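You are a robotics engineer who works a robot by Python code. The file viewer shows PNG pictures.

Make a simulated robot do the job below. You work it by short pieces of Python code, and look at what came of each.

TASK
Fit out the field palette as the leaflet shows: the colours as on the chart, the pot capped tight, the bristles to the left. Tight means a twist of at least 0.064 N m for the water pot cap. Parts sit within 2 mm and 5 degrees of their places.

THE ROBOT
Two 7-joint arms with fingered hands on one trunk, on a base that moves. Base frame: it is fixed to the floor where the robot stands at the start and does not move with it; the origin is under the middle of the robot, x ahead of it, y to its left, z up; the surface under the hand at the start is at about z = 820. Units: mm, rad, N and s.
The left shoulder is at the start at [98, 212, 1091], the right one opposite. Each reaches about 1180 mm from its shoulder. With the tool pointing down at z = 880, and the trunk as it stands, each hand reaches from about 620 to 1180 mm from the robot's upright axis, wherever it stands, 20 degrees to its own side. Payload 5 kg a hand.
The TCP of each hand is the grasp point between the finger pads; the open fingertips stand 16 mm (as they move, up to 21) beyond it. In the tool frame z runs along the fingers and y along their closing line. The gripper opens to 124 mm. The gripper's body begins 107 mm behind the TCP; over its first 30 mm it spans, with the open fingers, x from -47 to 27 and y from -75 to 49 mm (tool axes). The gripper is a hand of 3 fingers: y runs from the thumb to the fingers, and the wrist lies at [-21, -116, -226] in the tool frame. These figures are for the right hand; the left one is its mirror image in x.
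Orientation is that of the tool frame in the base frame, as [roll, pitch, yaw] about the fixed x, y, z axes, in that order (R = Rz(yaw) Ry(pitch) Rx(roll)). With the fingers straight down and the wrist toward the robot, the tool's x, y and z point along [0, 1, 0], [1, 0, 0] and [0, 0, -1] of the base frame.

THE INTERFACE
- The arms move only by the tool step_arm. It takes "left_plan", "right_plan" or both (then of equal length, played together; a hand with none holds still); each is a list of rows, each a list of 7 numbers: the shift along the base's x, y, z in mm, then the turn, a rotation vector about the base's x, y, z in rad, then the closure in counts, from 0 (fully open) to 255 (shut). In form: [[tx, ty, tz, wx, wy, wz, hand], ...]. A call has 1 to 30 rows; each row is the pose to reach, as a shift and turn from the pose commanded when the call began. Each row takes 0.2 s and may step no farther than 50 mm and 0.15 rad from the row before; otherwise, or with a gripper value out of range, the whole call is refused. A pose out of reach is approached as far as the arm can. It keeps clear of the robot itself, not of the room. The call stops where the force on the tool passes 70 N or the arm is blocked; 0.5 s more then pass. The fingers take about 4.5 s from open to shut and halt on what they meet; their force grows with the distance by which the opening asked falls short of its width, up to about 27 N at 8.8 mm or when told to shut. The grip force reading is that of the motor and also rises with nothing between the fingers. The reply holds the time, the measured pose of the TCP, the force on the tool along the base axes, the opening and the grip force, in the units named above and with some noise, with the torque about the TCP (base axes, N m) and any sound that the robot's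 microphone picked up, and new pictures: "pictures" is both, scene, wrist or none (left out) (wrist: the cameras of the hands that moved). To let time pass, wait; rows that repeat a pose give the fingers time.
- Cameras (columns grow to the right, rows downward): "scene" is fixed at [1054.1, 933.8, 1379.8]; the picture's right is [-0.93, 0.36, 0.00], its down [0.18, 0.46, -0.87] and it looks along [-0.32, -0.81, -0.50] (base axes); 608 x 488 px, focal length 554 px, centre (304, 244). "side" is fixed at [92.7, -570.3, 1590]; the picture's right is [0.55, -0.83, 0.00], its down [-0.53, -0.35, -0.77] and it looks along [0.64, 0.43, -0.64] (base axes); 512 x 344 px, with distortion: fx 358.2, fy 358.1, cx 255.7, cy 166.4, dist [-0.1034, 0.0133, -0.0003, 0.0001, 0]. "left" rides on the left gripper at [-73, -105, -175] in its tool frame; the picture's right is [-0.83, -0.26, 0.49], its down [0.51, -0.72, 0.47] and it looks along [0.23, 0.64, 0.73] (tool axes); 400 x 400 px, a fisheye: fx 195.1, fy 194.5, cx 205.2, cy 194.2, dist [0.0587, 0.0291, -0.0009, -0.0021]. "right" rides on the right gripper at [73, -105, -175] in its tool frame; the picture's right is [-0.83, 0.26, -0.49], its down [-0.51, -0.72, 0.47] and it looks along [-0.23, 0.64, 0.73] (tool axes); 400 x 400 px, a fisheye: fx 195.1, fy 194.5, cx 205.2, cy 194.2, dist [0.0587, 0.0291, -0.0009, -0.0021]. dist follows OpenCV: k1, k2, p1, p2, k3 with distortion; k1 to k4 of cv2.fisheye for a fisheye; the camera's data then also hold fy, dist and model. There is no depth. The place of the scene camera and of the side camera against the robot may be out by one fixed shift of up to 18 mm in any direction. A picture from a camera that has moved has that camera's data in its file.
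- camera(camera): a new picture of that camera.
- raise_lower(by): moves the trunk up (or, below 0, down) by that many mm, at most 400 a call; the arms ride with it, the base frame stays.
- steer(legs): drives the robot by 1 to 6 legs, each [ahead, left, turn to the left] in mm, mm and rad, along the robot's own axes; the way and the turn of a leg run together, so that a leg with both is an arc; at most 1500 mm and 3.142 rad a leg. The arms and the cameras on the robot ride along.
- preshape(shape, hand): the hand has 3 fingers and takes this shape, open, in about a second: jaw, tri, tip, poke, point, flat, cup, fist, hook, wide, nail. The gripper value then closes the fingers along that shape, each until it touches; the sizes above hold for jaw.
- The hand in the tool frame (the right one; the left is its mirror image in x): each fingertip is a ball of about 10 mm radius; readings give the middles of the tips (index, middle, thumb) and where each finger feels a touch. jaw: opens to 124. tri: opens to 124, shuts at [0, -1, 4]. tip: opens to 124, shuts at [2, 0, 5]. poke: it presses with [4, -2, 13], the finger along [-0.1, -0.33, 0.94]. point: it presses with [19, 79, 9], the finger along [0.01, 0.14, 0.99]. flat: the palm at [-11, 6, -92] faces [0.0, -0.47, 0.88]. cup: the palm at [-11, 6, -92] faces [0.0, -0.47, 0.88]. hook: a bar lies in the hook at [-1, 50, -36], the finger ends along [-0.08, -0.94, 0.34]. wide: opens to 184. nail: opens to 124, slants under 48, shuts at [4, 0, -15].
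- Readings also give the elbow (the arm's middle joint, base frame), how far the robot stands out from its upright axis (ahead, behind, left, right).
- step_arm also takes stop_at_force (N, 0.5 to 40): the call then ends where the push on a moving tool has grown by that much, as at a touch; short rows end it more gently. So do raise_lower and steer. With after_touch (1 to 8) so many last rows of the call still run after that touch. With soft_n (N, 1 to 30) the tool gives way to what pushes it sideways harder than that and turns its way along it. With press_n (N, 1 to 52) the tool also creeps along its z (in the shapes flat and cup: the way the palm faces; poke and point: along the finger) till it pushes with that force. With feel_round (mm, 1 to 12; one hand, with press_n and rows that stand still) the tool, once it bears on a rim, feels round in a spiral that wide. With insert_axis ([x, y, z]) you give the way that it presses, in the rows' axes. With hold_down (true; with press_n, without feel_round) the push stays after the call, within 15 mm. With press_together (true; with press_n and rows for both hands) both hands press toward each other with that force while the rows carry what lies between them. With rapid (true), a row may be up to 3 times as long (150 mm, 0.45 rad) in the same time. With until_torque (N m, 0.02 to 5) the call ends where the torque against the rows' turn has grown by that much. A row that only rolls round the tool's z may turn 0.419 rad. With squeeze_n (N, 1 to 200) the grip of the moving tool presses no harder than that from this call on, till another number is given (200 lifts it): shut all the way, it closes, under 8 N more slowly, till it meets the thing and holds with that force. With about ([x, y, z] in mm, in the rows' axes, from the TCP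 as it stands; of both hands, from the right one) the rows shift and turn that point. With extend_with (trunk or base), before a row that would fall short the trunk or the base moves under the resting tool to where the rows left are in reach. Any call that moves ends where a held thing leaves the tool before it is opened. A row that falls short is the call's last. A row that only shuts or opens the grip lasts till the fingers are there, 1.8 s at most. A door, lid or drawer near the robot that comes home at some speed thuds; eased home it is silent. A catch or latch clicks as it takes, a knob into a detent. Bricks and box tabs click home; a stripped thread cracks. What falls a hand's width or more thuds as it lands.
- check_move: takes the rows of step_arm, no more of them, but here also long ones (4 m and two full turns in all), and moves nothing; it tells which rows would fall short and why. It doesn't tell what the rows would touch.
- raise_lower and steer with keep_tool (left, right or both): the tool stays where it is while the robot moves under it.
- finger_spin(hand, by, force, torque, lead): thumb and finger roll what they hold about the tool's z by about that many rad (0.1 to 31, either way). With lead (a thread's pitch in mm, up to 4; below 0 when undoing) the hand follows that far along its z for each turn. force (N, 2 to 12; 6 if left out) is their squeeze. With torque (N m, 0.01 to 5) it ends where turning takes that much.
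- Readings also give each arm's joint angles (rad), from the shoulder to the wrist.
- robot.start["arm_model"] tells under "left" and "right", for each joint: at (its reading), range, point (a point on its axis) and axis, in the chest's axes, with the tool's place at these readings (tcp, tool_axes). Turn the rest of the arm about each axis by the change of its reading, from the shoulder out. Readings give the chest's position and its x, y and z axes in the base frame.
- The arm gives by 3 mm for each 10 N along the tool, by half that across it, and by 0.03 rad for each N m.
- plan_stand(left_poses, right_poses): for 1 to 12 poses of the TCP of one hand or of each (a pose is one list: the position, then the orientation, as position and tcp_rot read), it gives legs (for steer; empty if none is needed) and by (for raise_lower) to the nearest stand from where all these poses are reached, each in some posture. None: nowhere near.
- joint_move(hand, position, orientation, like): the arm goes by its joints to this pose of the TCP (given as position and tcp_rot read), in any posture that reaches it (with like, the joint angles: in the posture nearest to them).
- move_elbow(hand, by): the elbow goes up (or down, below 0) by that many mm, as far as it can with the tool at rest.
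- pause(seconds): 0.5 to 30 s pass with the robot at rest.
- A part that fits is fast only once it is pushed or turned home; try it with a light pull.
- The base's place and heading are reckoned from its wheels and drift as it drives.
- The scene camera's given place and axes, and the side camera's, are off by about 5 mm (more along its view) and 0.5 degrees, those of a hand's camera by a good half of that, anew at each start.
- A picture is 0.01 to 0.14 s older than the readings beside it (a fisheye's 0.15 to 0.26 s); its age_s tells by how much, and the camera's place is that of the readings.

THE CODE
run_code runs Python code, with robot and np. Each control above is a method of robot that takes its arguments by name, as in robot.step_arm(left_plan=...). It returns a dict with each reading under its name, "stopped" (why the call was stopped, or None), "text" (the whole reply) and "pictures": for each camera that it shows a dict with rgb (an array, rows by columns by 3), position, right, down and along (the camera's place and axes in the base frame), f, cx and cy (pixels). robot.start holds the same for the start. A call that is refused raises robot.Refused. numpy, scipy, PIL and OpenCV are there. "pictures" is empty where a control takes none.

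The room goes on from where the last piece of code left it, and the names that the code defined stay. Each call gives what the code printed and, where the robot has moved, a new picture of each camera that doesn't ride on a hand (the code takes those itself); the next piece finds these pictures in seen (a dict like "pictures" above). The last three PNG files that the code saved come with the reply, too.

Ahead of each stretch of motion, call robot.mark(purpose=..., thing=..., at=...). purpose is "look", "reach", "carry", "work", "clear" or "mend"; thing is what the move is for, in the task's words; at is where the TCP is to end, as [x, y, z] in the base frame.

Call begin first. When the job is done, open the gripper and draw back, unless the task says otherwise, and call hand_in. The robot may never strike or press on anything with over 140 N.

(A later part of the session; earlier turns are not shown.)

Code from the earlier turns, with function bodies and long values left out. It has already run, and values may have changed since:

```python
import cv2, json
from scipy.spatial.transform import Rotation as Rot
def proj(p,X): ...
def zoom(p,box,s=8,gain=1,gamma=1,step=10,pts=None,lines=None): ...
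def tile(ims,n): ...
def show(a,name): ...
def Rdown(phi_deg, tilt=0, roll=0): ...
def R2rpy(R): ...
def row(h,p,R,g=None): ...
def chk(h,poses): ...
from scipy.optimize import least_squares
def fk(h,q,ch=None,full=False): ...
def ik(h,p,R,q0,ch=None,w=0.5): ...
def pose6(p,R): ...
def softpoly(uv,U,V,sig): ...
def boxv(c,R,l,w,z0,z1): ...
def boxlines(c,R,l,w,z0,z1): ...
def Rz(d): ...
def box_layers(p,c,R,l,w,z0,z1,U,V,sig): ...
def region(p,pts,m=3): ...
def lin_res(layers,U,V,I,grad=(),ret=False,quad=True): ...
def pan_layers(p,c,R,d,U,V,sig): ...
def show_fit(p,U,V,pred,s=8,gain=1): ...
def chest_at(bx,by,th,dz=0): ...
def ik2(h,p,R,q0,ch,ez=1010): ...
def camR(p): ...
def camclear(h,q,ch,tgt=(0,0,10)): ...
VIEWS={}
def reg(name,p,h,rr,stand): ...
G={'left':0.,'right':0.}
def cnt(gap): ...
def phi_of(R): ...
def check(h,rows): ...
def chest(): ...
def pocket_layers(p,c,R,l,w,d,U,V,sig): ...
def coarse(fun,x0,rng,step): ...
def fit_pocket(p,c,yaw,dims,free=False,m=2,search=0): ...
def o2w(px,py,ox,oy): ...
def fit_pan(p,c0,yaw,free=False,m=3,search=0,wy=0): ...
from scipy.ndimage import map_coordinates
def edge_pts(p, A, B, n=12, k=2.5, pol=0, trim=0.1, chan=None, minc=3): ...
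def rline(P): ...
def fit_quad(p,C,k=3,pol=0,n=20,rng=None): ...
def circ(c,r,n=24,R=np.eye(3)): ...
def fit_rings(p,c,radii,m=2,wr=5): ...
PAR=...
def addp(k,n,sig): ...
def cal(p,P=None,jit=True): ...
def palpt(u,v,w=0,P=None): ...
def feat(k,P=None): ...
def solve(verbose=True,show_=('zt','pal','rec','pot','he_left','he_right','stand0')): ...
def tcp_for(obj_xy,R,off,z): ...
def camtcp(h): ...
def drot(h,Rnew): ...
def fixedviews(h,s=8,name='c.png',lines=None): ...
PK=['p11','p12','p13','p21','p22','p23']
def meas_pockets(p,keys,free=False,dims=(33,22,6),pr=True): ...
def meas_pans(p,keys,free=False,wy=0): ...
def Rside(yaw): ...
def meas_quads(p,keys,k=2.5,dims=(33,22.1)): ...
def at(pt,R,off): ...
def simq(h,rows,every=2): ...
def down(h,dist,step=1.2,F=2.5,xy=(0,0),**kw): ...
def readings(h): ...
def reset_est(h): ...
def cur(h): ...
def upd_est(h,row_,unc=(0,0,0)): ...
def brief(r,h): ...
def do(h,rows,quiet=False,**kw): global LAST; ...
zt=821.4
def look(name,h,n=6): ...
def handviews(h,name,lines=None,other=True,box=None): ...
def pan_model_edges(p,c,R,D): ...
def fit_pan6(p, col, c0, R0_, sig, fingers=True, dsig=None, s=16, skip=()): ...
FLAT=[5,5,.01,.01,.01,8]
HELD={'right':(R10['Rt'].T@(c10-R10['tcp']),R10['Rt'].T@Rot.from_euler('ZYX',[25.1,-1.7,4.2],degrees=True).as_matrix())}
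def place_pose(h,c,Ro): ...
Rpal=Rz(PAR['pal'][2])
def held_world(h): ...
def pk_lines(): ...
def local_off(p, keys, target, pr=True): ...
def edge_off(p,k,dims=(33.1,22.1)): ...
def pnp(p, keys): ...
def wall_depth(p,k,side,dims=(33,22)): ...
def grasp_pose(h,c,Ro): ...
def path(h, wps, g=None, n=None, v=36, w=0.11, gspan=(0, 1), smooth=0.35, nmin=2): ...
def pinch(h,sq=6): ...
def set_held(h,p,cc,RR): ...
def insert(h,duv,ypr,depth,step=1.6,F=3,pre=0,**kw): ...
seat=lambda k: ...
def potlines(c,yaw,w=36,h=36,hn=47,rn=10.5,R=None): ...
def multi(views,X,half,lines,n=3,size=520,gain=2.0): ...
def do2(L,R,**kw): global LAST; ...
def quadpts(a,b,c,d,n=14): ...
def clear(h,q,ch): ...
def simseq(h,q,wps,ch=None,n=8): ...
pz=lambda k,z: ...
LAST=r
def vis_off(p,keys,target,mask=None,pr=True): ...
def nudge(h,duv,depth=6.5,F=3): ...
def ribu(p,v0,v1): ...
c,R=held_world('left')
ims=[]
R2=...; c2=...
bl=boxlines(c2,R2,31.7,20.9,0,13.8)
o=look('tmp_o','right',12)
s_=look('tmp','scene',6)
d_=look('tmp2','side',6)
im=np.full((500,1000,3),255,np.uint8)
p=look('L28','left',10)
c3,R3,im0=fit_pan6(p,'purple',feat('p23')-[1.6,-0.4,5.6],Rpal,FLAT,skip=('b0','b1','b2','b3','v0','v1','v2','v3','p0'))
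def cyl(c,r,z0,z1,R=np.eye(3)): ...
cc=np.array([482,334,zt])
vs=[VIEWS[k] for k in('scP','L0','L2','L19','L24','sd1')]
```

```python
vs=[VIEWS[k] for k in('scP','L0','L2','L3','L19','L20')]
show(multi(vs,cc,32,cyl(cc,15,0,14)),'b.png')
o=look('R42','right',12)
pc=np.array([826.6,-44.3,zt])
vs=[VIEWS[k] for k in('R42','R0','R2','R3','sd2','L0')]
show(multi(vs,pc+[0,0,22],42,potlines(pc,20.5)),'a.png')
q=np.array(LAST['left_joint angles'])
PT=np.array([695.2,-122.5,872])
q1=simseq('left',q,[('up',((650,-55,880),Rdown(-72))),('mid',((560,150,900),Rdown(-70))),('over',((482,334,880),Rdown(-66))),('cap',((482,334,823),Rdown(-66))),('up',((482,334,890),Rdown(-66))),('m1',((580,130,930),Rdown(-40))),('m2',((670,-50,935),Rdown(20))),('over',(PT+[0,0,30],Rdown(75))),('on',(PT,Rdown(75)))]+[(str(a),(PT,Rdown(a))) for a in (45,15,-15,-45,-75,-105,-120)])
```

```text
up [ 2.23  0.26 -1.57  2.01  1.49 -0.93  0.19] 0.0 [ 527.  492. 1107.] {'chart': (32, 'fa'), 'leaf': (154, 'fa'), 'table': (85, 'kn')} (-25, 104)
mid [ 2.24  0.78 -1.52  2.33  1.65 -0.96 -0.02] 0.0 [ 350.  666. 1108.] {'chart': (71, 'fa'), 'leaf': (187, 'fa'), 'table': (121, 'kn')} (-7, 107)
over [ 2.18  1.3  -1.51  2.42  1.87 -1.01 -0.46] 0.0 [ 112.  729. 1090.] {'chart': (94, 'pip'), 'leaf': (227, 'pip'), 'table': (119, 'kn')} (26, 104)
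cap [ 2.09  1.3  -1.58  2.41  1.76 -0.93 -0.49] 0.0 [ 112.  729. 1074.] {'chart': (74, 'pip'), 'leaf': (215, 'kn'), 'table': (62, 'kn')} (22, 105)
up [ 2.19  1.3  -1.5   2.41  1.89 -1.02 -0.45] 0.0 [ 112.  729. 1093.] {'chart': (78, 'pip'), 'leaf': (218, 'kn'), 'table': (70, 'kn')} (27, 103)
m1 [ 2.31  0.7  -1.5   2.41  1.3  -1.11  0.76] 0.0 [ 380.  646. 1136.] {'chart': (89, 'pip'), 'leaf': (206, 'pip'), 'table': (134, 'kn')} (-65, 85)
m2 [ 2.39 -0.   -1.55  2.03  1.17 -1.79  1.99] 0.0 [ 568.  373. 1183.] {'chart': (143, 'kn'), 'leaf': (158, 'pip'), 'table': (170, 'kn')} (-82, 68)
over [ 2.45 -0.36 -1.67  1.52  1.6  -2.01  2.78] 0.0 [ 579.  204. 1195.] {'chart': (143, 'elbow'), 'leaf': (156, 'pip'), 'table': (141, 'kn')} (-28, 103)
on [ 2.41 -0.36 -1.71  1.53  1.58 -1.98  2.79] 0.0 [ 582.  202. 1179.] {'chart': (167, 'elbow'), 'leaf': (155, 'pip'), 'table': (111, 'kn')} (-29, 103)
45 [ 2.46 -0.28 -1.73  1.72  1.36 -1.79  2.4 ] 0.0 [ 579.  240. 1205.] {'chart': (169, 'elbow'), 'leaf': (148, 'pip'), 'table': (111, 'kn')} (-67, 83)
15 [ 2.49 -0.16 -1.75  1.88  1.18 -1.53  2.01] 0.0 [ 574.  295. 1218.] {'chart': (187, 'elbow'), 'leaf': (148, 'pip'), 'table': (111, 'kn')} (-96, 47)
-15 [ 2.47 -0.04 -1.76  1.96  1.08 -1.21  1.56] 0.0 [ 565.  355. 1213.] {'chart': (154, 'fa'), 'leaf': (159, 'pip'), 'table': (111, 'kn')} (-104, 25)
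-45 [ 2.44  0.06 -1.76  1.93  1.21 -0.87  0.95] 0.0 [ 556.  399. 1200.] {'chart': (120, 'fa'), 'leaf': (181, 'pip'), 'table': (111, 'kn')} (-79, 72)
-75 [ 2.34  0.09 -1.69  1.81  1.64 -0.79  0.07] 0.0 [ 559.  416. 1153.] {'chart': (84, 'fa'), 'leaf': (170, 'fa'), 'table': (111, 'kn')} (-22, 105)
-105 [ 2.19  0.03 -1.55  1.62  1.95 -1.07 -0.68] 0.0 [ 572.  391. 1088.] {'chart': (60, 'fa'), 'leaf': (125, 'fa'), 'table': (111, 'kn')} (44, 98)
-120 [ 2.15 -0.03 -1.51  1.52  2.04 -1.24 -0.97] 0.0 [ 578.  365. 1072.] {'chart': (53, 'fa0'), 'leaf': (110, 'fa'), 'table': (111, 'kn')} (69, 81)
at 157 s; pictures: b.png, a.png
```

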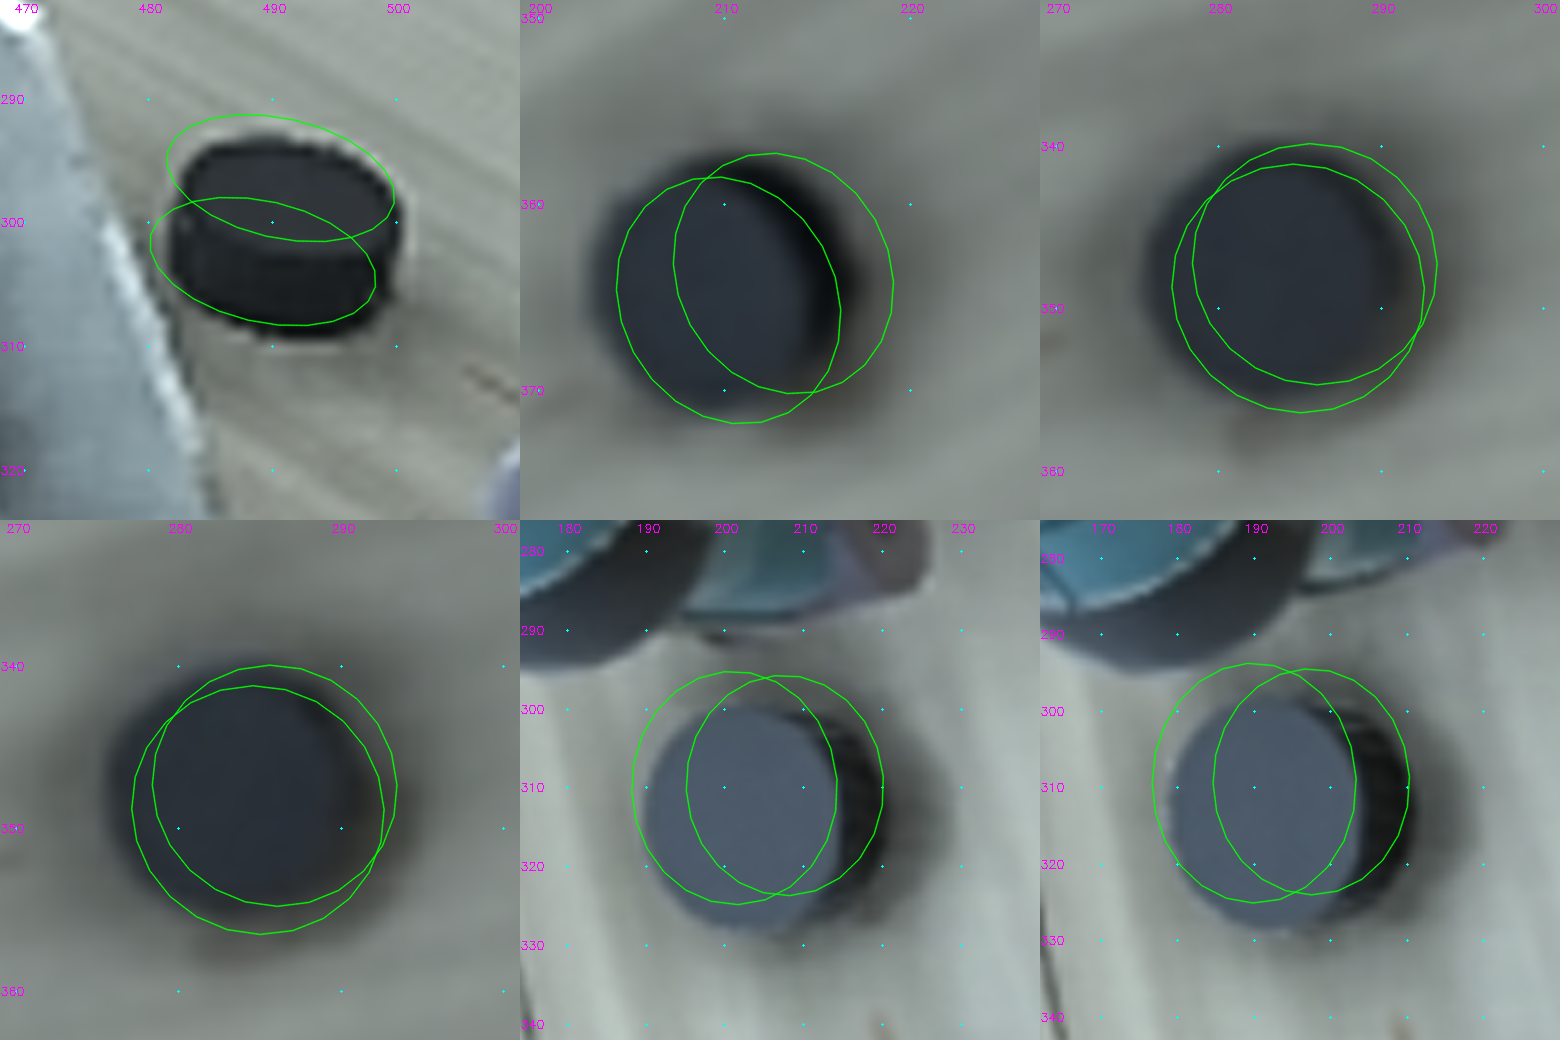

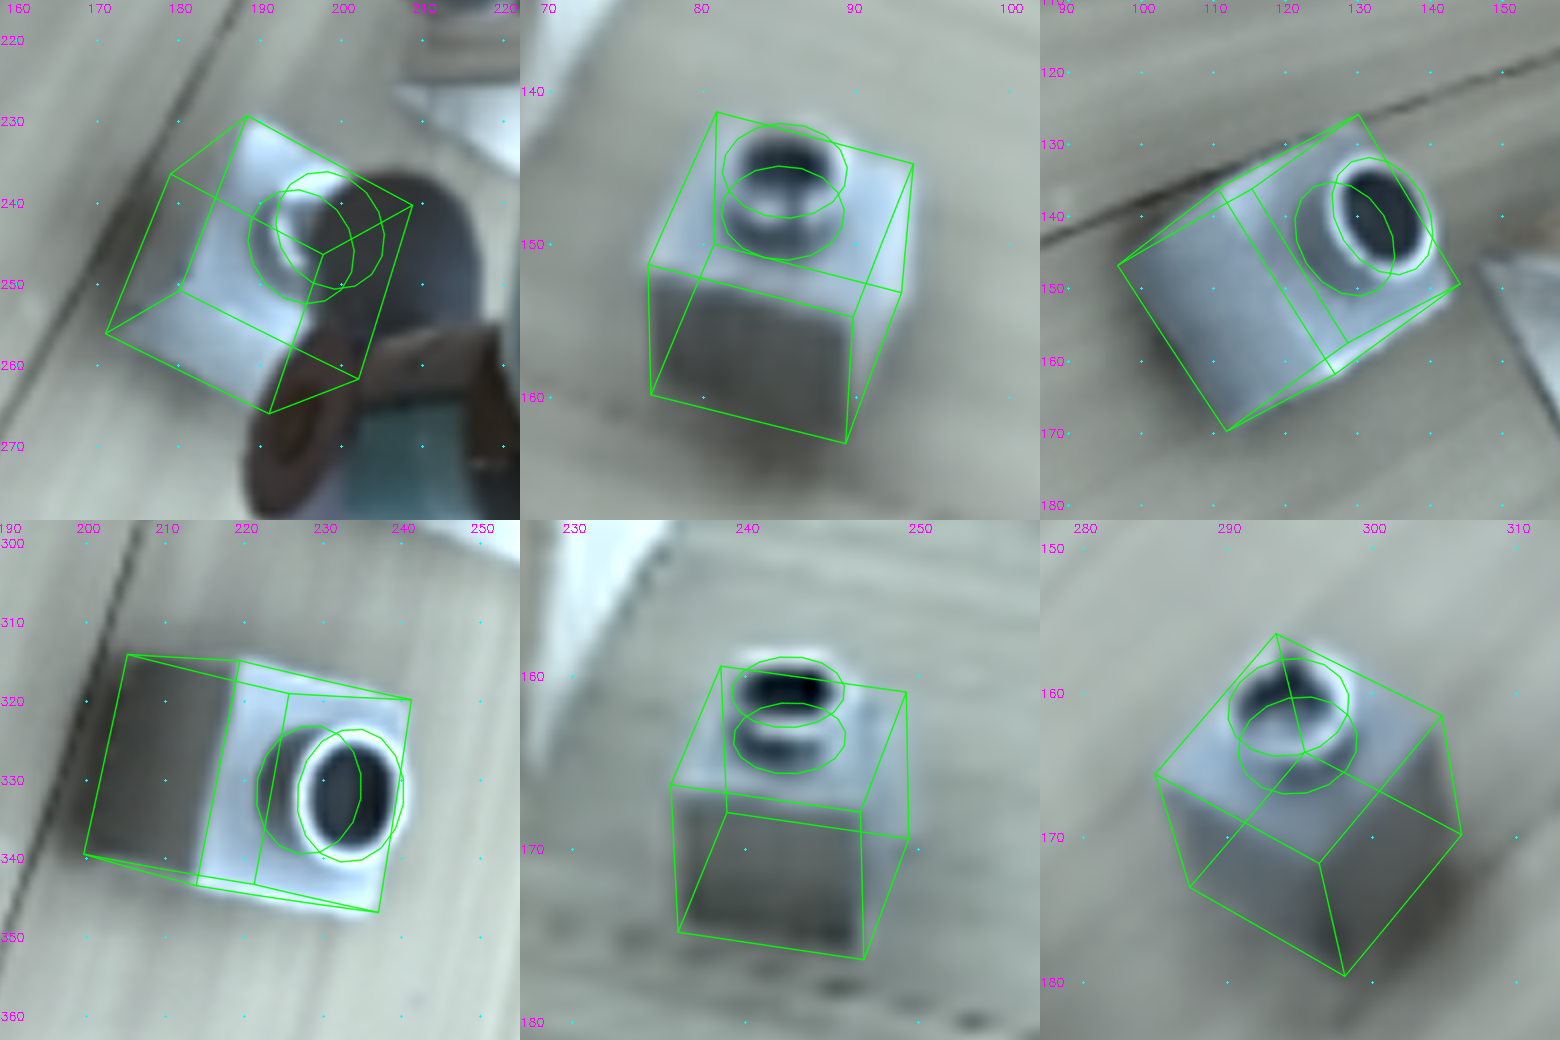

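```python
def fit_model(views,model,x0,sig,ks=(3,2,1.3,1.0),minc=2.0,occ=None,half=30,size=560,gain=2.2,pr=True):
    # model(q,x)-> {name:(Nx3 points along an edge, polarity along the left normal or 0)}
    qs=[cal(p) for p in views];x=np.array(x0,float);x0=x.copy();sig=np.array(sig,float)
    for k in ks:
        M=[]
        for q in qs:
            a=q['rgb'].astype(np.float32);m={}
            for n,(X,pol) in model(q,x).items():
                uv=proj(q,X);t=np.gradient(uv,axis=0);t/=np.linalg.norm(t,axis=1)[:,None]+1e-9;nr=np.c_[-t[:,1],t[:,0]]
                s=np.arange(-k-0.5,k+0.51,0.1);S=(uv[:,None]+nr[:,None]*s[None,:,None]).astype(np.float32)
                I=np.stack([map_coordinates(a[...,c],[S[...,1],S[...,0]],order=3,mode='nearest') for c in range(3)],-1)
                D=I[:,10:]-I[:,:-10];ss=s[5:-5]
                g=np.linalg.norm(D,axis=2)/1.73 if pol==0 else pol*D.mean(2)
                j=g.argmax(1);ok=(j>0)&(j<len(ss)-1)&(g.max(1)>minc)
                if occ is not None: ok&=~occ(q,uv)
                if ok.any(): m[n]=(ok,uv+nr*ss[j][:,None],nr)
            M.append(m)
        def f(x,raw=False):
            out={}
            for q,m in zip(qs,M):
                E=model(q,x)
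                for n,(ok,e,nr) in m.items():
                    out[q['name']+':'+n]=((proj(q,E[n][0])-e)*nr).sum(1)[ok] if n in E else np.zeros(ok.sum())
            if raw: return {n:(len(v),round(float(np.median(v)),2)) for n,v in out.items()}
            r_=np.concatenate(list(out.values()))/0.3
            return np.r_[np.sign(r_)*np.sqrt(2*np.log1p(r_**2/2)),(x-x0)/sig]
        x=least_squares(f,x,x_scale=np.minimum(sig,1)).x
    ims=[]
    for q,m in zip(qs,M):
        E=model(q,x);C=np.concatenate([v[0] for v in E.values()]).mean(0);u=proj(q,C).astype(int);hh=int(np.ceil(half*q['f']/np.linalg.norm(q['position']-C)*1.15));sc_=size/(2*hh)
        im=zoom(q,(u[0]-hh,u[1]-hh,u[0]+hh,u[1]+hh),sc_,gain if q['hand'] in('left','right') else 1.2,lines=[v[0] for v in E.values()])
        for ok,e,nr in m.values():
            for v in e[ok]: cv2.circle(im,(int((v[0]-u[0]+hh)*sc_),int((v[1]-u[1]+hh)*sc_)),2,(255,0,0),-1)
        ims.append(im)
    if pr: print(x.round(2),f(x,True))
    return x,ims
from scipy.ndimage import map_coordinates
def seg(A,B,n=10,trim=0.1): return np.array(A)+(np.array(B)-np.array(A))*np.linspace(trim,1-trim,n)[:,None]
def cyl_edges(q,c,R,r,h,top='all'):
    cam=R.T@(q['position']-c);a0=np.arctan2(cam[1],cam[0])
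    arc=lambda A,z:c+(R@np.c_[r*np.cos(a0+A),r*np.sin(a0+A),np.full(len(A),z)].T).T
    E={'far':(arc(np.radians(np.linspace(90,270,20)),h),0),'near':(arc(np.radians(np.linspace(-60,60,12)),h),0),'bot':(arc(np.radians(np.linspace(-75,75,14)),0),0)}
    return E
def occ_f(q,uv,r0=9.5,r2=12):
    o=np.zeros(len(uv),bool)
    if q['hand'] in('left','right'):
        for i,rad in((0,r0),(1,r0),(2,r2)):
            if rad: o|=np.linalg.norm(uv-proj(q,q['tcp']+q['Rt']@q['tips'][i]),axis=1)<rad
    return o
capm=lambda q,x:cyl_edges(q,np.array([x[0],x[1],zt]),np.eye(3),x[2],x[3])
xc,ims=fit_model([VIEWS[k] for k in('L19','L20')],capm,[481,337.5,14.7,13],[3,3,2,3],half=24)
xc2,ims2=fit_model([VIEWS['scP']],capm,[481,337.5,14.7,13],[3,3,2,3],half=24)
def box_edges(q,c,R,l,w,h,n=10):
    cam=R.T@(q['position']-c);E={}
    cs=[(1,-1),(1,1),(-1,1),(-1,-1)];ns=[(1,0),(0,1),(-1,0),(0,-1)];P=lambda a,z:c+R@np.array([a[0]*l/2,a[1]*w/2,z])
    vis=[n_[0]*cam[0]+n_[1]*cam[1]>abs(n_[0])*l/2+abs(n_[1])*w/2+15 for n_ in ns]
    for i in range(4):
        a,b=cs[i],cs[(i+1)%4];E['t%d'%i]=(seg(P(a,h),P(b,h),n),0)
        if vis[i]: E['b%d'%i]=(seg(P(a,0),P(b,0),n),0)
        if vis[i] or vis[i-1]: E['v%d'%i]=(seg(P(a,0),P(a,h),n//2+1,0.2),0)
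    return E
def pot_edges(q,c,R,w,h,hn,ri):
    E=box_edges(q,c,R,w,w,h);E['hole']=(circ(c+R@[0,0,hn],ri,20,R),0);return E
potm=lambda q,x:pot_edges(q,np.array([x[0],x[1],zt]),Rz(x[2]),*x[3:])
ims3=[]
for k in('R2','R3','R42'):
    xp,i3=fit_model([VIEWS[k]],potm,[826.6,-44.3,20.5,36.3,36,47,8.5],[2,2,3,1,1.5,1.5,1],ks=(1.5,1.2,1),occ=occ_f,half=36);ims3+=i3
show(tile(ims+ims2+ims3,3),'a.png')
```

```text
[480.92 338.    14.32  13.76] {'L19:far': (20, -0.24), 'L19:near': (12, 0.3), 'L19:bot': (13, 0.1), 'L20:far': (20, 0.31), 'L20:near': (12, 0.0), 'L20:bot': (14, -0.15)}
[482.83 337.86  14.36  13.51] {'scP:far': (20, -0.0), 'scP:near': (10, -0.02), 'scP:bot': (14, -0.03)}
[826.39 -43.07  19.19  36.75  35.49  45.62   8.38] {'R2:t0': (10, -0.18), 'R2:v0': (6, 0.01), 'R2:t1': (5, 0.23), 'R2:t2': (10, 0.03), 'R2:t3': (4, 0.23), 'R2:b3': (10, 0.02), 'R2:v3': (6, 0.09), 'R2:hole': (20, 0.02)}
[827.61 -44.22  19.01  36.95  34.08  45.94   8.44] {'R3:t0': (9, 0.31), 'R3:t1': (10, -0.21), 'R3:t2': (10, 0.09), 'R3:b2': (9, 0.04), 'R3:v2': (4, -0.51), 'R3:t3': (10, -0.22), 'R3:v3': (1, 0.82), 'R3:hole': (20, -0.01)}
[827.05 -43.86  19.5   35.59  35.55  46.58   8.01] {'R42:t0': (1, -0.02), 'R42:t1': (6, -0.04), 'R42:t2': (10, -0.04), 'R42:b2': (9, -0.09), 'R42:v2': (2, -0.15), 'R42:t3': (4, -0.26), 'R42:b3': (9, 0.15), 'R42:v3': (6, -0.17), 'R42:hole': (5, -0.0)}
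at 157 s; pictures: a.png
```

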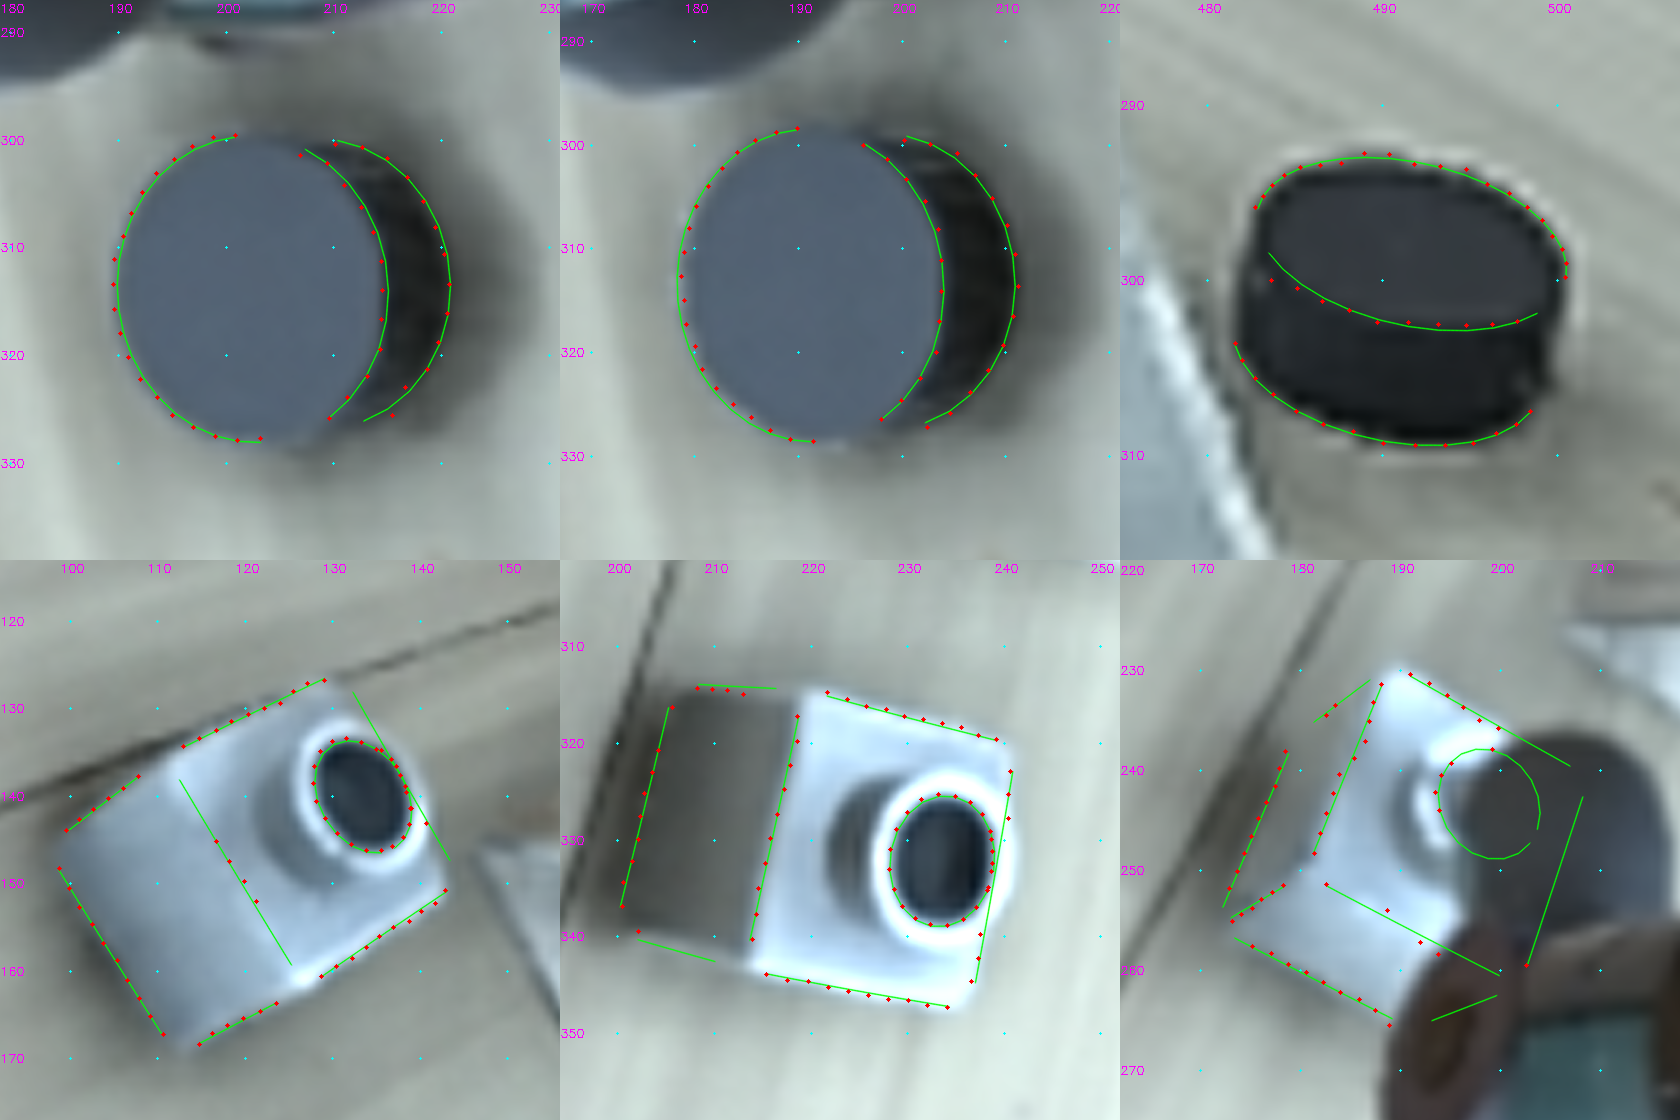

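```python
POT0=np.array([827.0,-43.8,zt]);gpot=at(POT0,Rdown(90+19.3),[-3,0,32])
CAP0=np.array([481.0,338.0,zt]);gcap=at(CAP0,Rdown(-62),[-0.5,-2.6,2.2])
robot.mark(purpose='reach',thing='water pot',at=[float(v) for v in gpot[0]])
LAST=robot.preshape(shape='jaw',hand='right');G['right']=0;print(LAST['right_finger_gap'],LAST['right_fingertips'])
p0,R0_=cur('left')
Lr=path('left',[(p0+[0,0,34],R0_,16),((565,150,895),Rdown(-68)),(gcap[0]+[0,-4,50],gcap[1]),(gcap[0]+[0,0,17],gcap[1],18)],g=cnt(40),gspan=(0.3,0.8),smooth=0.6)
n=len(Lr)
Rr=path('right',[(gpot[0]+[0,0,48],gpot[1],5),(gpot[0]+[0,0,10],gpot[1],5)],g=cnt(56),gspan=(0,0.8),n=n,smooth=0.8)
print(n,robot.check_move(left_plan=Lr,right_plan=Rr)['text'].split('\n')[0])
r=do2(Lr,Rr)
p=look('R43','right',10);l=look('L29','left',10)
xp,i1=fit_model([p],potm,[827,-43.8,19.3,36.3,35,46,8.4],[2,2,3,0.3,0.5,0.5,0.2],ks=(2,1.3,1),occ=occ_f,half=45,size=800)
xc,i2=fit_model([l],capm,[481,338,14.3,13.6],[3,3,0.2,0.3],half=35,occ=occ_f,size=800)
show(np.hstack(i1+i2),'a.png')
```

```text
110.5 [[8.2, 69.3, 3.8], [-16.0, 62.5, 4.9], [0.6, -68.5, 2.7]]
17 every row is in reach
left t 161.5 stop: None pos [482.7, 336.1, 841.6] phi -62.10 z [-0.002 -0.    -1.   ] F [-0.1, -0.1, -0.5] T [0.0, -0.01, 0.0] gap 39.4 gf 0.1
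   tips [[-5.0, 29.9, -13.6], [13.6, -4.8, -57.7], [-3.0, -30.7, -15.6]] q [2.114, 1.318, -1.546, 2.428, 1.751, -0.941, -0.4] elbow [106.6, 728.8, 1078.4] chest [171.0, 43.5, 1103.0]
    {"left joints allow a turn about the tool's z of": [3.316, -0.175], "right joints allow a turn about the tool's z of": [3.491, -2.269]}
   EST [482.85 335.95 840.57] phi -62.09 [-0.001 -0.    -1.   ] cam [483.8 335.8 839.4] fk [483.  336.3 842.8]
   innov [ 0.61  0.02 -0.1 ]
right t 161.5 stop: None pos [823.7, -44.9, 863.4] phi 109.51 z [-0.002 -0.001 -1.   ] F [0.1, -0.4, 0.3] T [0.02, 0.02, 0.03] gap 55.1 gf 0.1
   tips [[8.9, 38.2, 4.9], [-15.4, 38.3, 4.7], [-0.2, -39.3, 3.5]] q [1.862, 1.173, -1.15, 1.808, 2.004, -1.337, -0.99] elbow [599.0, -483.0, 1030.3] chest [171.0, 43.5, 1103.0]
    {"left joints allow a turn about the tool's z of": [3.316, -0.175], "right joints allow a turn about the tool's z of": [3.491, -2.269]}
   EST [823.97 -44.59 863.49] phi 109.40 [-0.001 -0.    -1.   ] cam [823.2 -43.2 864. ] fk [823.7 -45.1 865. ]
   innov [-0.71  0.73  0.31]
[827.04 -44.07  18.8   36.01  34.69  46.31   8.47] {'R43:t0': (4, 0.47), 'R43:v0': (3, -0.18), 'R43:t1': (8, 0.07), 'R43:t2': (8, -0.03), 'R43:b2': (9, 0.04), 'R43:v2': (5, -0.02), 'R43:t3': (5, 0.44), 'R43:b3': (5, -0.06), 'R43:v3': (6, 0.06), 'R43:hole': (20, -0.03)}
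[481.08 338.55  14.24  13.55] {'L29:far': (17, -0.0), 'L29:near': (6, 0.01), 'L29:bot': (9, 0.01)}
at 161 s; pictures: scene, side, a.png
```

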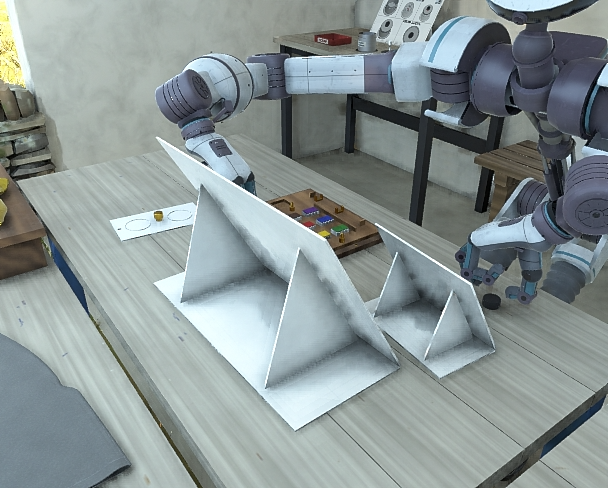

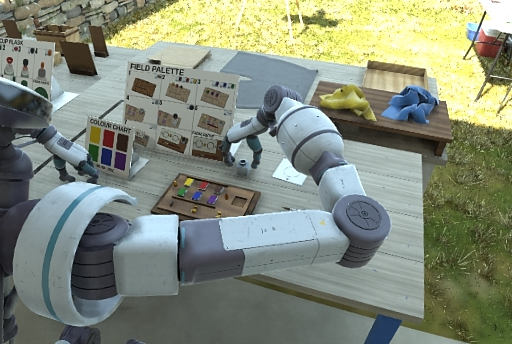

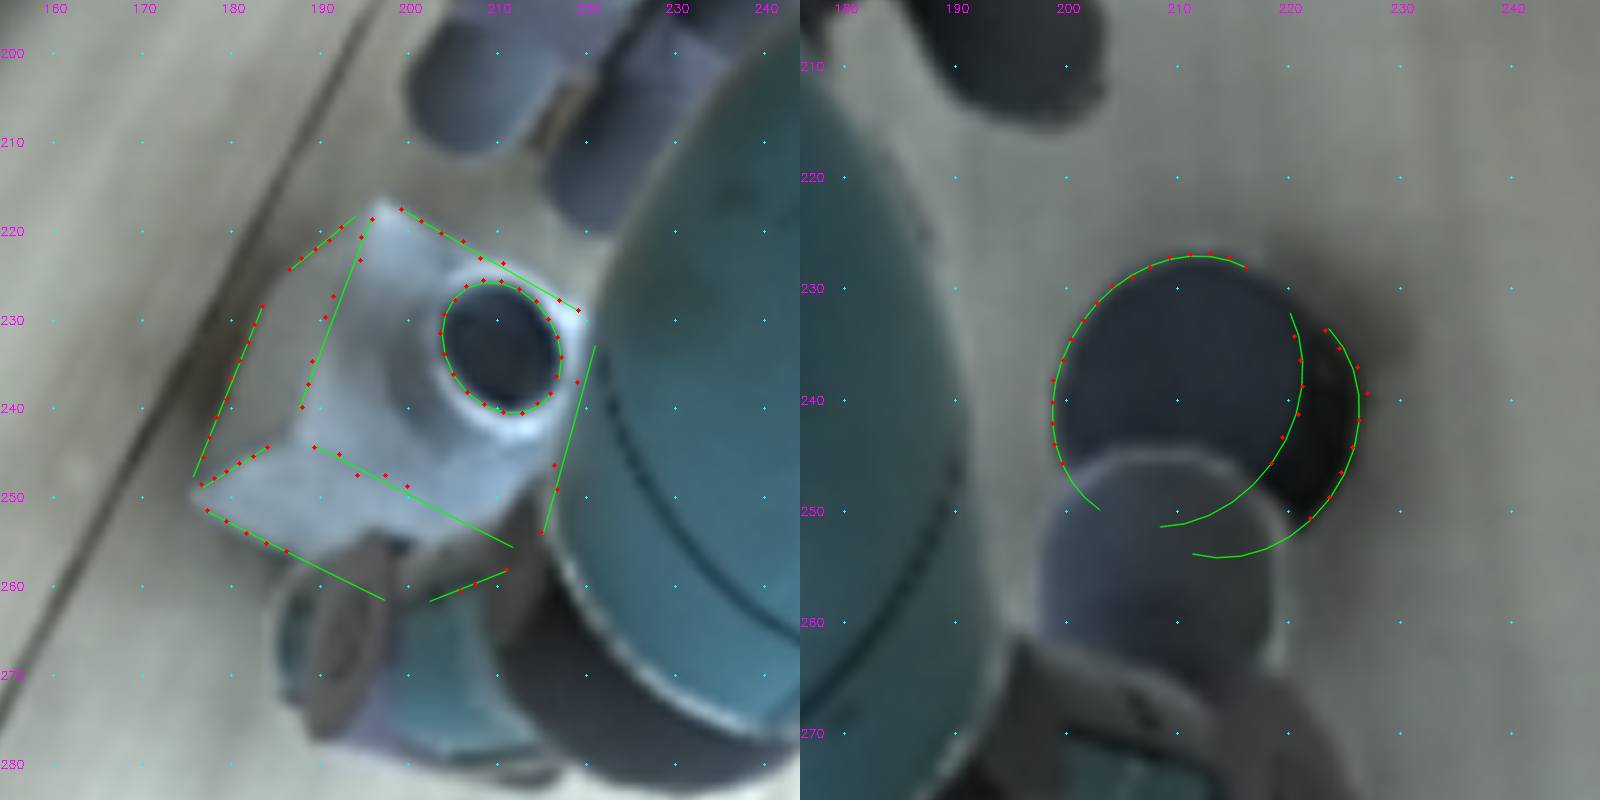

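```python
POT0=np.array([xp[0],xp[1],zt]);gpot=at(POT0,Rdown(90+18.9),[-3.2,-0.5,31])
robot.mark(purpose='reach',thing='water pot',at=[float(v) for v in gpot[0]])
rows=path('right',[(gpot[0],gpot[1],5)],g=cnt(44));rows+= [rows[-1][:6]+[255]]*2
r=do('right',rows,squeeze_n=10)
p=look('R44','right',10)
def fit_pot6(p,c0,R0_,sig,**kw):
    pose=lambda x:(c0+R0_@x[:3],R0_@Rot.from_rotvec(np.radians(x[3:6])).as_matrix())
    def m(q,x):
        E=pot_edges(q,*pose(x),36.0,34.7,46.3,8.45)
        if q['hand']=='right':
            for k in('t0','v0'): E.pop(k,None)
        return E
    x,im=fit_model([p],m,np.zeros(6),sig,ks=(2,1.3,1),occ=lambda q,uv:occ_f(q,uv,7,10),half=45,size=800,**kw);return (*pose(x),im[0])
c2,R2,im=fit_pot6(p,POT0,Rz(18.9),[3,3,0.2,1,1,4]);show(im,'a.png')
set_held('right',p,c2,R2);print(HELD['right'])
```

```text
right t 163.9 stop: None pos [823.5, -46.1, 853.0] phi 108.83 z [-0.001  0.001 -1.   ] F [-0.3, 0.3, 0.5] T [0.06, 0.02, -0.03] gap 31.0 gf 9.9
   tips [[9.2, 23.5, 5.3], [-14.9, 26.2, 4.5], [-0.2, -27.9, 3.5]] q [1.845, 1.176, -1.152, 1.812, 1.995, -1.318, -0.991] elbow [593.9, -481.8, 1029.7] chest [170.9, 43.5, 1103.0]
    {'left_mean force': [-0.35, -0.08, 0.12], 'right_mean force': [0.18, -0.19, 1.45], 'right_touch': [[8.9, 17.3, 5.8], [-16.4, 18.0, 4.4], [0.6, -19.5, 4.1]], "right joints allow a turn about the tool's z of": [3.491, -2.269]}
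   EST [823.79 -44.83 852.52] phi 108.88 [-0.001  0.    -1.   ] cam [823.7 -44.9 852.8] fk [823.1 -44.9 854.6]
   innov [-0.23 -0.85  0.5 ]
[ 0.84 -0.62 -0.01 -0.38 -0.59  0.85] {'R44:t1': (2, 0.16), 'R44:t2': (3, 0.03), 'R44:b2': (10, 0.12), 'R44:v2': (5, 0.08), 'R44:t3': (6, -0.01), 'R44:b3': (3, -0.02), 'R44:v3': (3, 0.27), 'R44:hole': (13, 0.02)}
(array([-4.17325331, -0.96587441, 31.12571373]), array([[-0.99982458,  0.01516334,  0.01099489],
       [ 0.01524041,  0.99985964,  0.00695934],
       [-0.01088782,  0.00712568, -0.99991534]]))
at 164 s; pictures: scene, side, a.png
```

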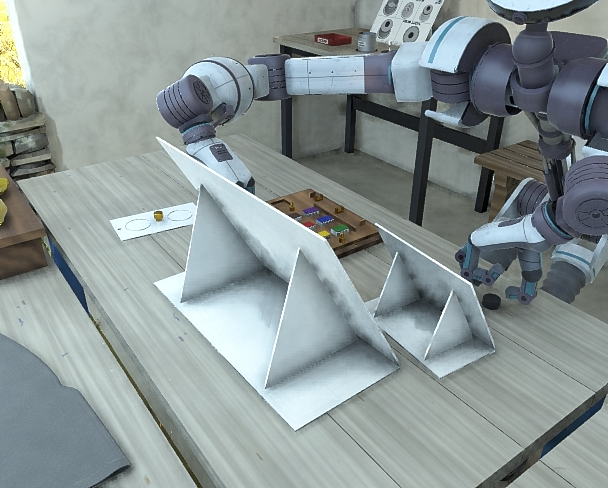

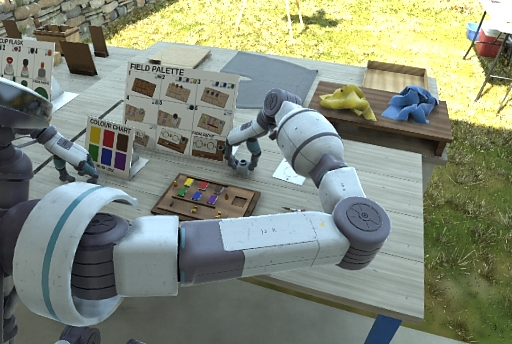

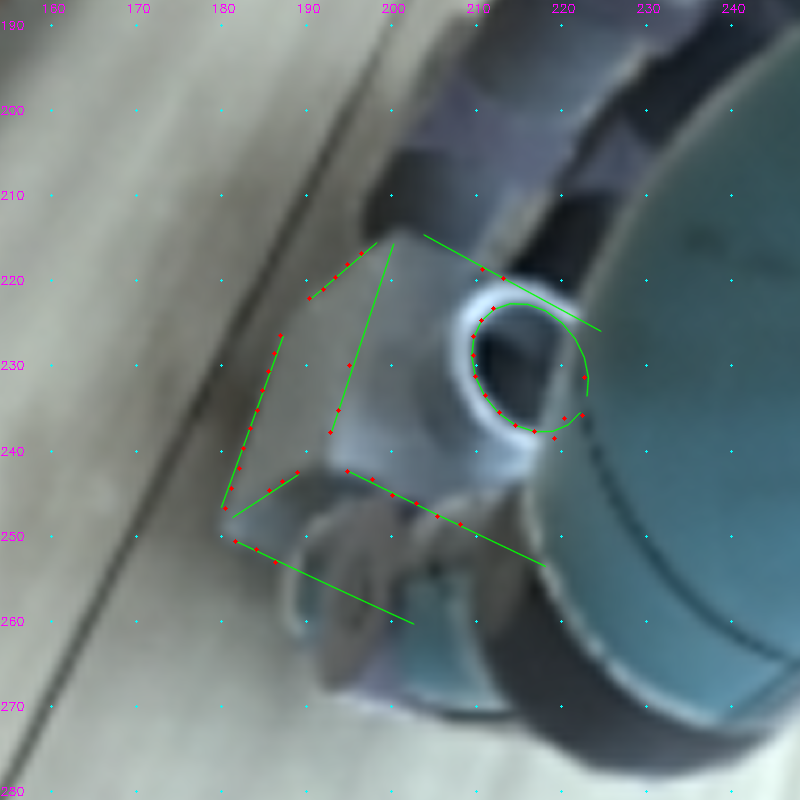

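```python
set_held('right',VIEWS['R44'],c2,Rz(19.6))
tg=place_pose('right',feat('rec')+[0,0,6],Rpal);print(tg[0])
p0,R0_=cur('right')
robot.mark(purpose='carry',thing='water pot',at=[float(v) for v in tg[0]-[0,0,12]])
rows=path('right',[(p0+[0,0,10],R0_,8),(p0+[-12,-8,46],R0_,20),(tg[0]+[8,2,24],tg[1],30),(tg[0],tg[1],12)],smooth=0.7)
print(len(rows),check('right',rows))
r=do('right',rows)
p=look('R45','right',12);c,R=held_world('right');print('held',Rpal.T@(c-feat('rec')))
c2,R2,im=fit_pot6(p,c,R,[2,2,0.5,2,2,3])
print('fit',Rpal.T@(c2-feat('rec')),Rot.from_matrix(Rpal.T@R2).as_euler('ZYX',degrees=True))
edge_off(p,'rec',(38,38))
show(np.hstack([im,zoom(cal(p),(150,150,250,270),800/120,2.6,step=10,lines=pk_lines()[6:]+sum([seat(k) for k in PK],[]))]),'a.png')
s_=look('tmp','scene',6);d_=look('tmp2','side',6)
show(multi([s_,d_],c2+[0,0,15],50,potlines(c2,0,36,34.7,46.3,R=R2)+pk_lines()[6:],n=2,size=750),'b.png')
```

```text
[ 690.93464519 -122.58546881  876.92503345]
11 every row is in reach
right t 166.5 stop: None pos [691.2, -124.2, 876.8] phi 103.84 z [ 0.004  0.001 -1.   ] F [0.3, -0.2, -0.4] T [-0.01, 0.01, -0.01] gap 31.6 gf 9.9
   tips [[7.8, 24.7, 5.4], [-14.9, 26.2, 4.5], [-0.6, -28.3, 3.6]] q [1.766, 1.536, -1.103, 2.185, 2.072, -1.18, -0.913] elbow [468.1, -579.2, 1086.3] chest [170.9, 43.5, 1103.1]
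    {'right_touch': [[8.5, 18.0, 4.6], [-16.4, 17.7, 4.0], [0.0, -19.1, 3.9]], "right joints allow a turn about the tool's z of": [1.222, -2.618]}
   EST [ 690.93 -122.79  876.95] phi 103.89 [ 0.005 -0.    -1.   ] cam [ 690.6 -122.5  877.3] fk [ 690.3 -124.   877.1]
   innov [-0.03 -0.76  0.11]
held [ 0.11974643 -0.24882496  6.05406071]
[ 0.53 -0.44 -0.04 -0.72 -1.12  0.67] {'R45:t1': (1, -0.1), 'R45:t2': (6, -0.21), 'R45:b2': (10, -0.0), 'R45:v2': (5, -0.31), 'R45:t3': (5, -0.03), 'R45:b3': (3, 0.1), 'R45:v3': (4, -0.29), 'R45:hole': (13, 0.01)}
fit [ 0.65326013 -0.68439362  6.02166525] [ 0.79803389 -1.43781996 -0.84416371]
   rec right(v) [0.91, 0.0, -0.14, 0.11]
   rec far(u) [-2.04, 2.08, 0.54, 0.29]
   rec left(v) [1.62, 0.53]
   rec near(u) [-0.68, -0.5, -0.25, -0.32, -0.23, -0.8, -0.39, -0.66, -0.4, -0.16]
at 167 s; pictures: scene, side, a.png, b.png
```

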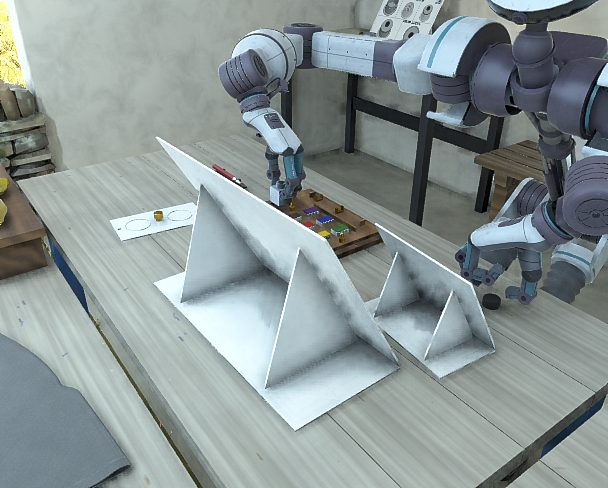

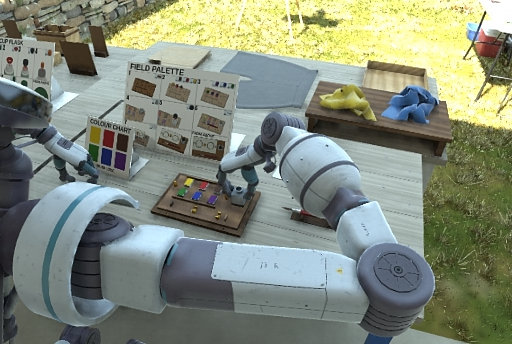

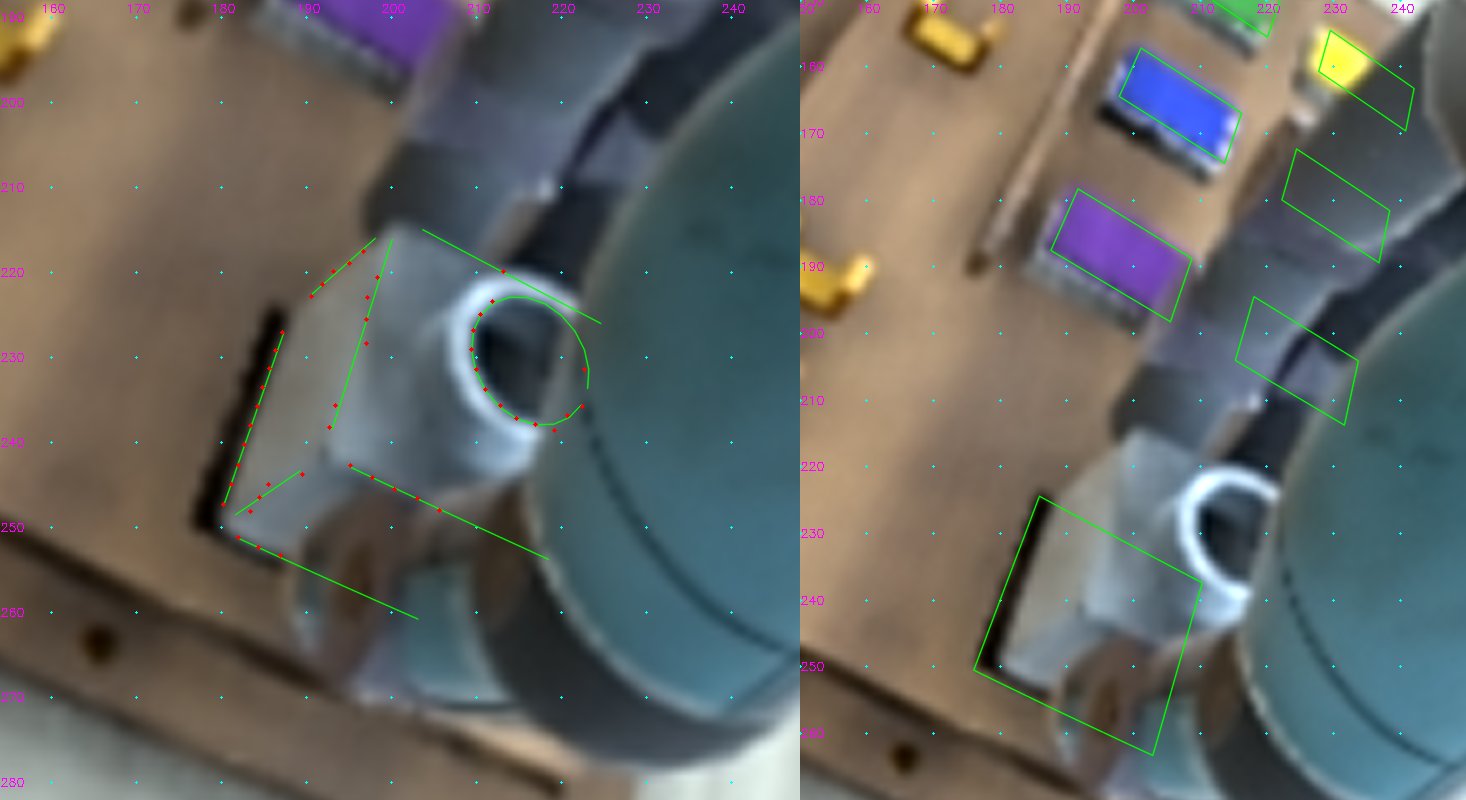

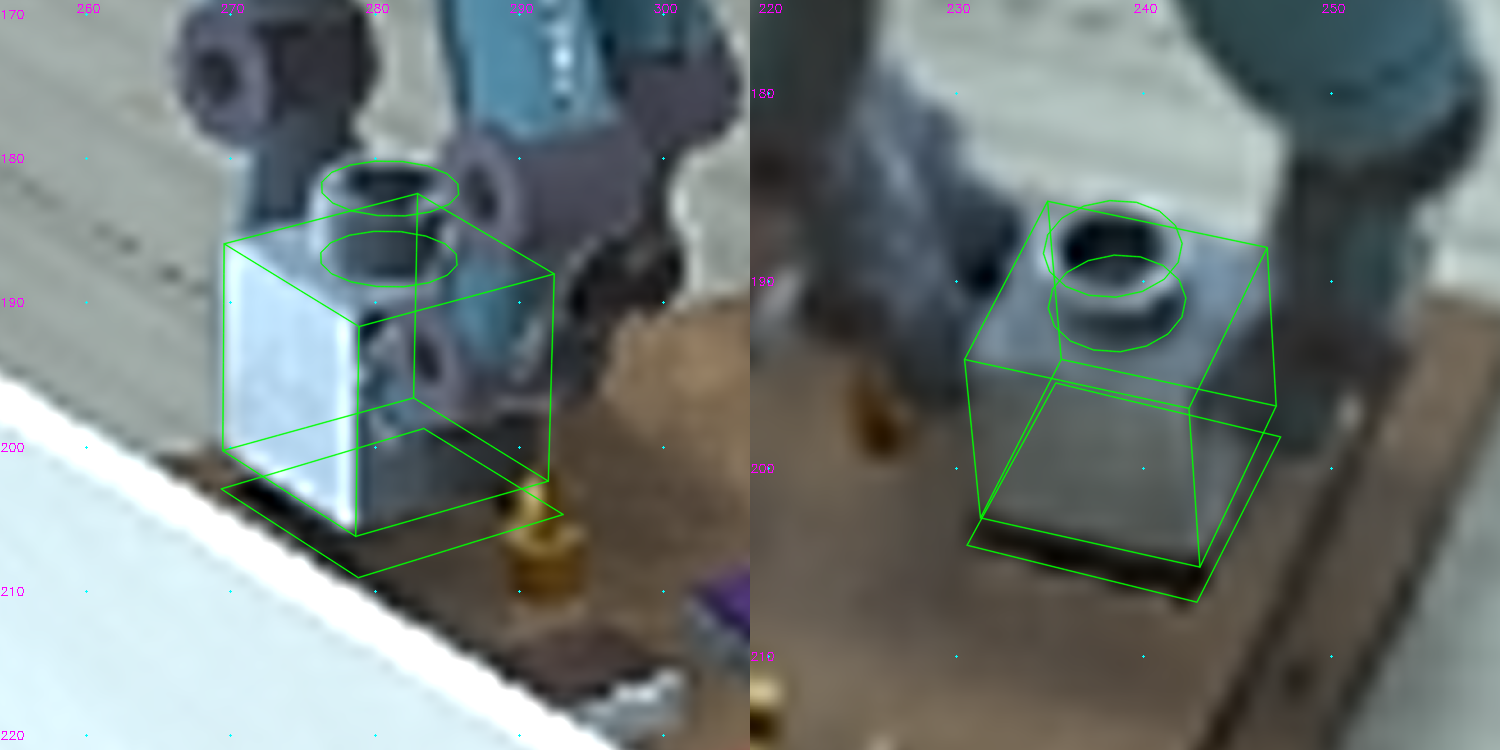

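```python
r=insert('right',(-0.7,0.45),(-0.4,0.5,0.3),15,step=2.0,F=4,pre=1)
print(held_world('right')[0]-feat('rec'))
p=look('R46','right',10);c,R=held_world('right')
s_=look('tmp','scene',6);d_=look('tmp2','side',6)
show(multi([p,s_,d_],c+[0,0,20],50,potlines(c,0,36,34.7,46.3,R=R)[1:]+pk_lines()[6:],n=3,size=580),'b.png')
```

```text
right t 169.1 stop: stopped in row 9 (right hand): the force on the tool changed by as much as was asked; the commanded pose now lies on the row's line, as far along as the tool got pos [689.3, -122.9, 864.6] phi 103.33 z [-0.003  0.004 -1.   ] F [0.2, -0.2, 1.6] T [0.02, 0.02, -0.05] gap 32.4 gf 10.2
   tips [[8.9, 24.3, 5.1], [-15.3, 25.4, 4.0], [-0.1, -28.0, 4.5]] q [1.744, 1.534, -1.11, 2.183, 2.065, -1.155, -0.918] elbow [469.2, -583.0, 1081.8] chest [170.9, 43.5, 1103.1]
    {'right_touch': [[7.8, 16.9, 5.5], [-15.9, 17.5, 4.1], [0.2, -20.2, 3.8]], "right joints allow a turn about the tool's z of": [1.222, -2.618], 'stopped in row 9 (right hand)': "the force on the tool changed by as much as was asked; the commanded pose now lies on the row's line, as far along as the tool got"}
   EST [ 690.27 -122.58  864.48] phi 103.44 [-0.004  0.003 -1.   ] cam [ 690.3 -122.2  864.4] fk [ 690.6 -121.8  865.6]
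   innov [-0.63  0.03  2.49]
[-0.76082699  0.06368505 -6.45777765]
at 169 s; pictures: scene, side, b.png
```

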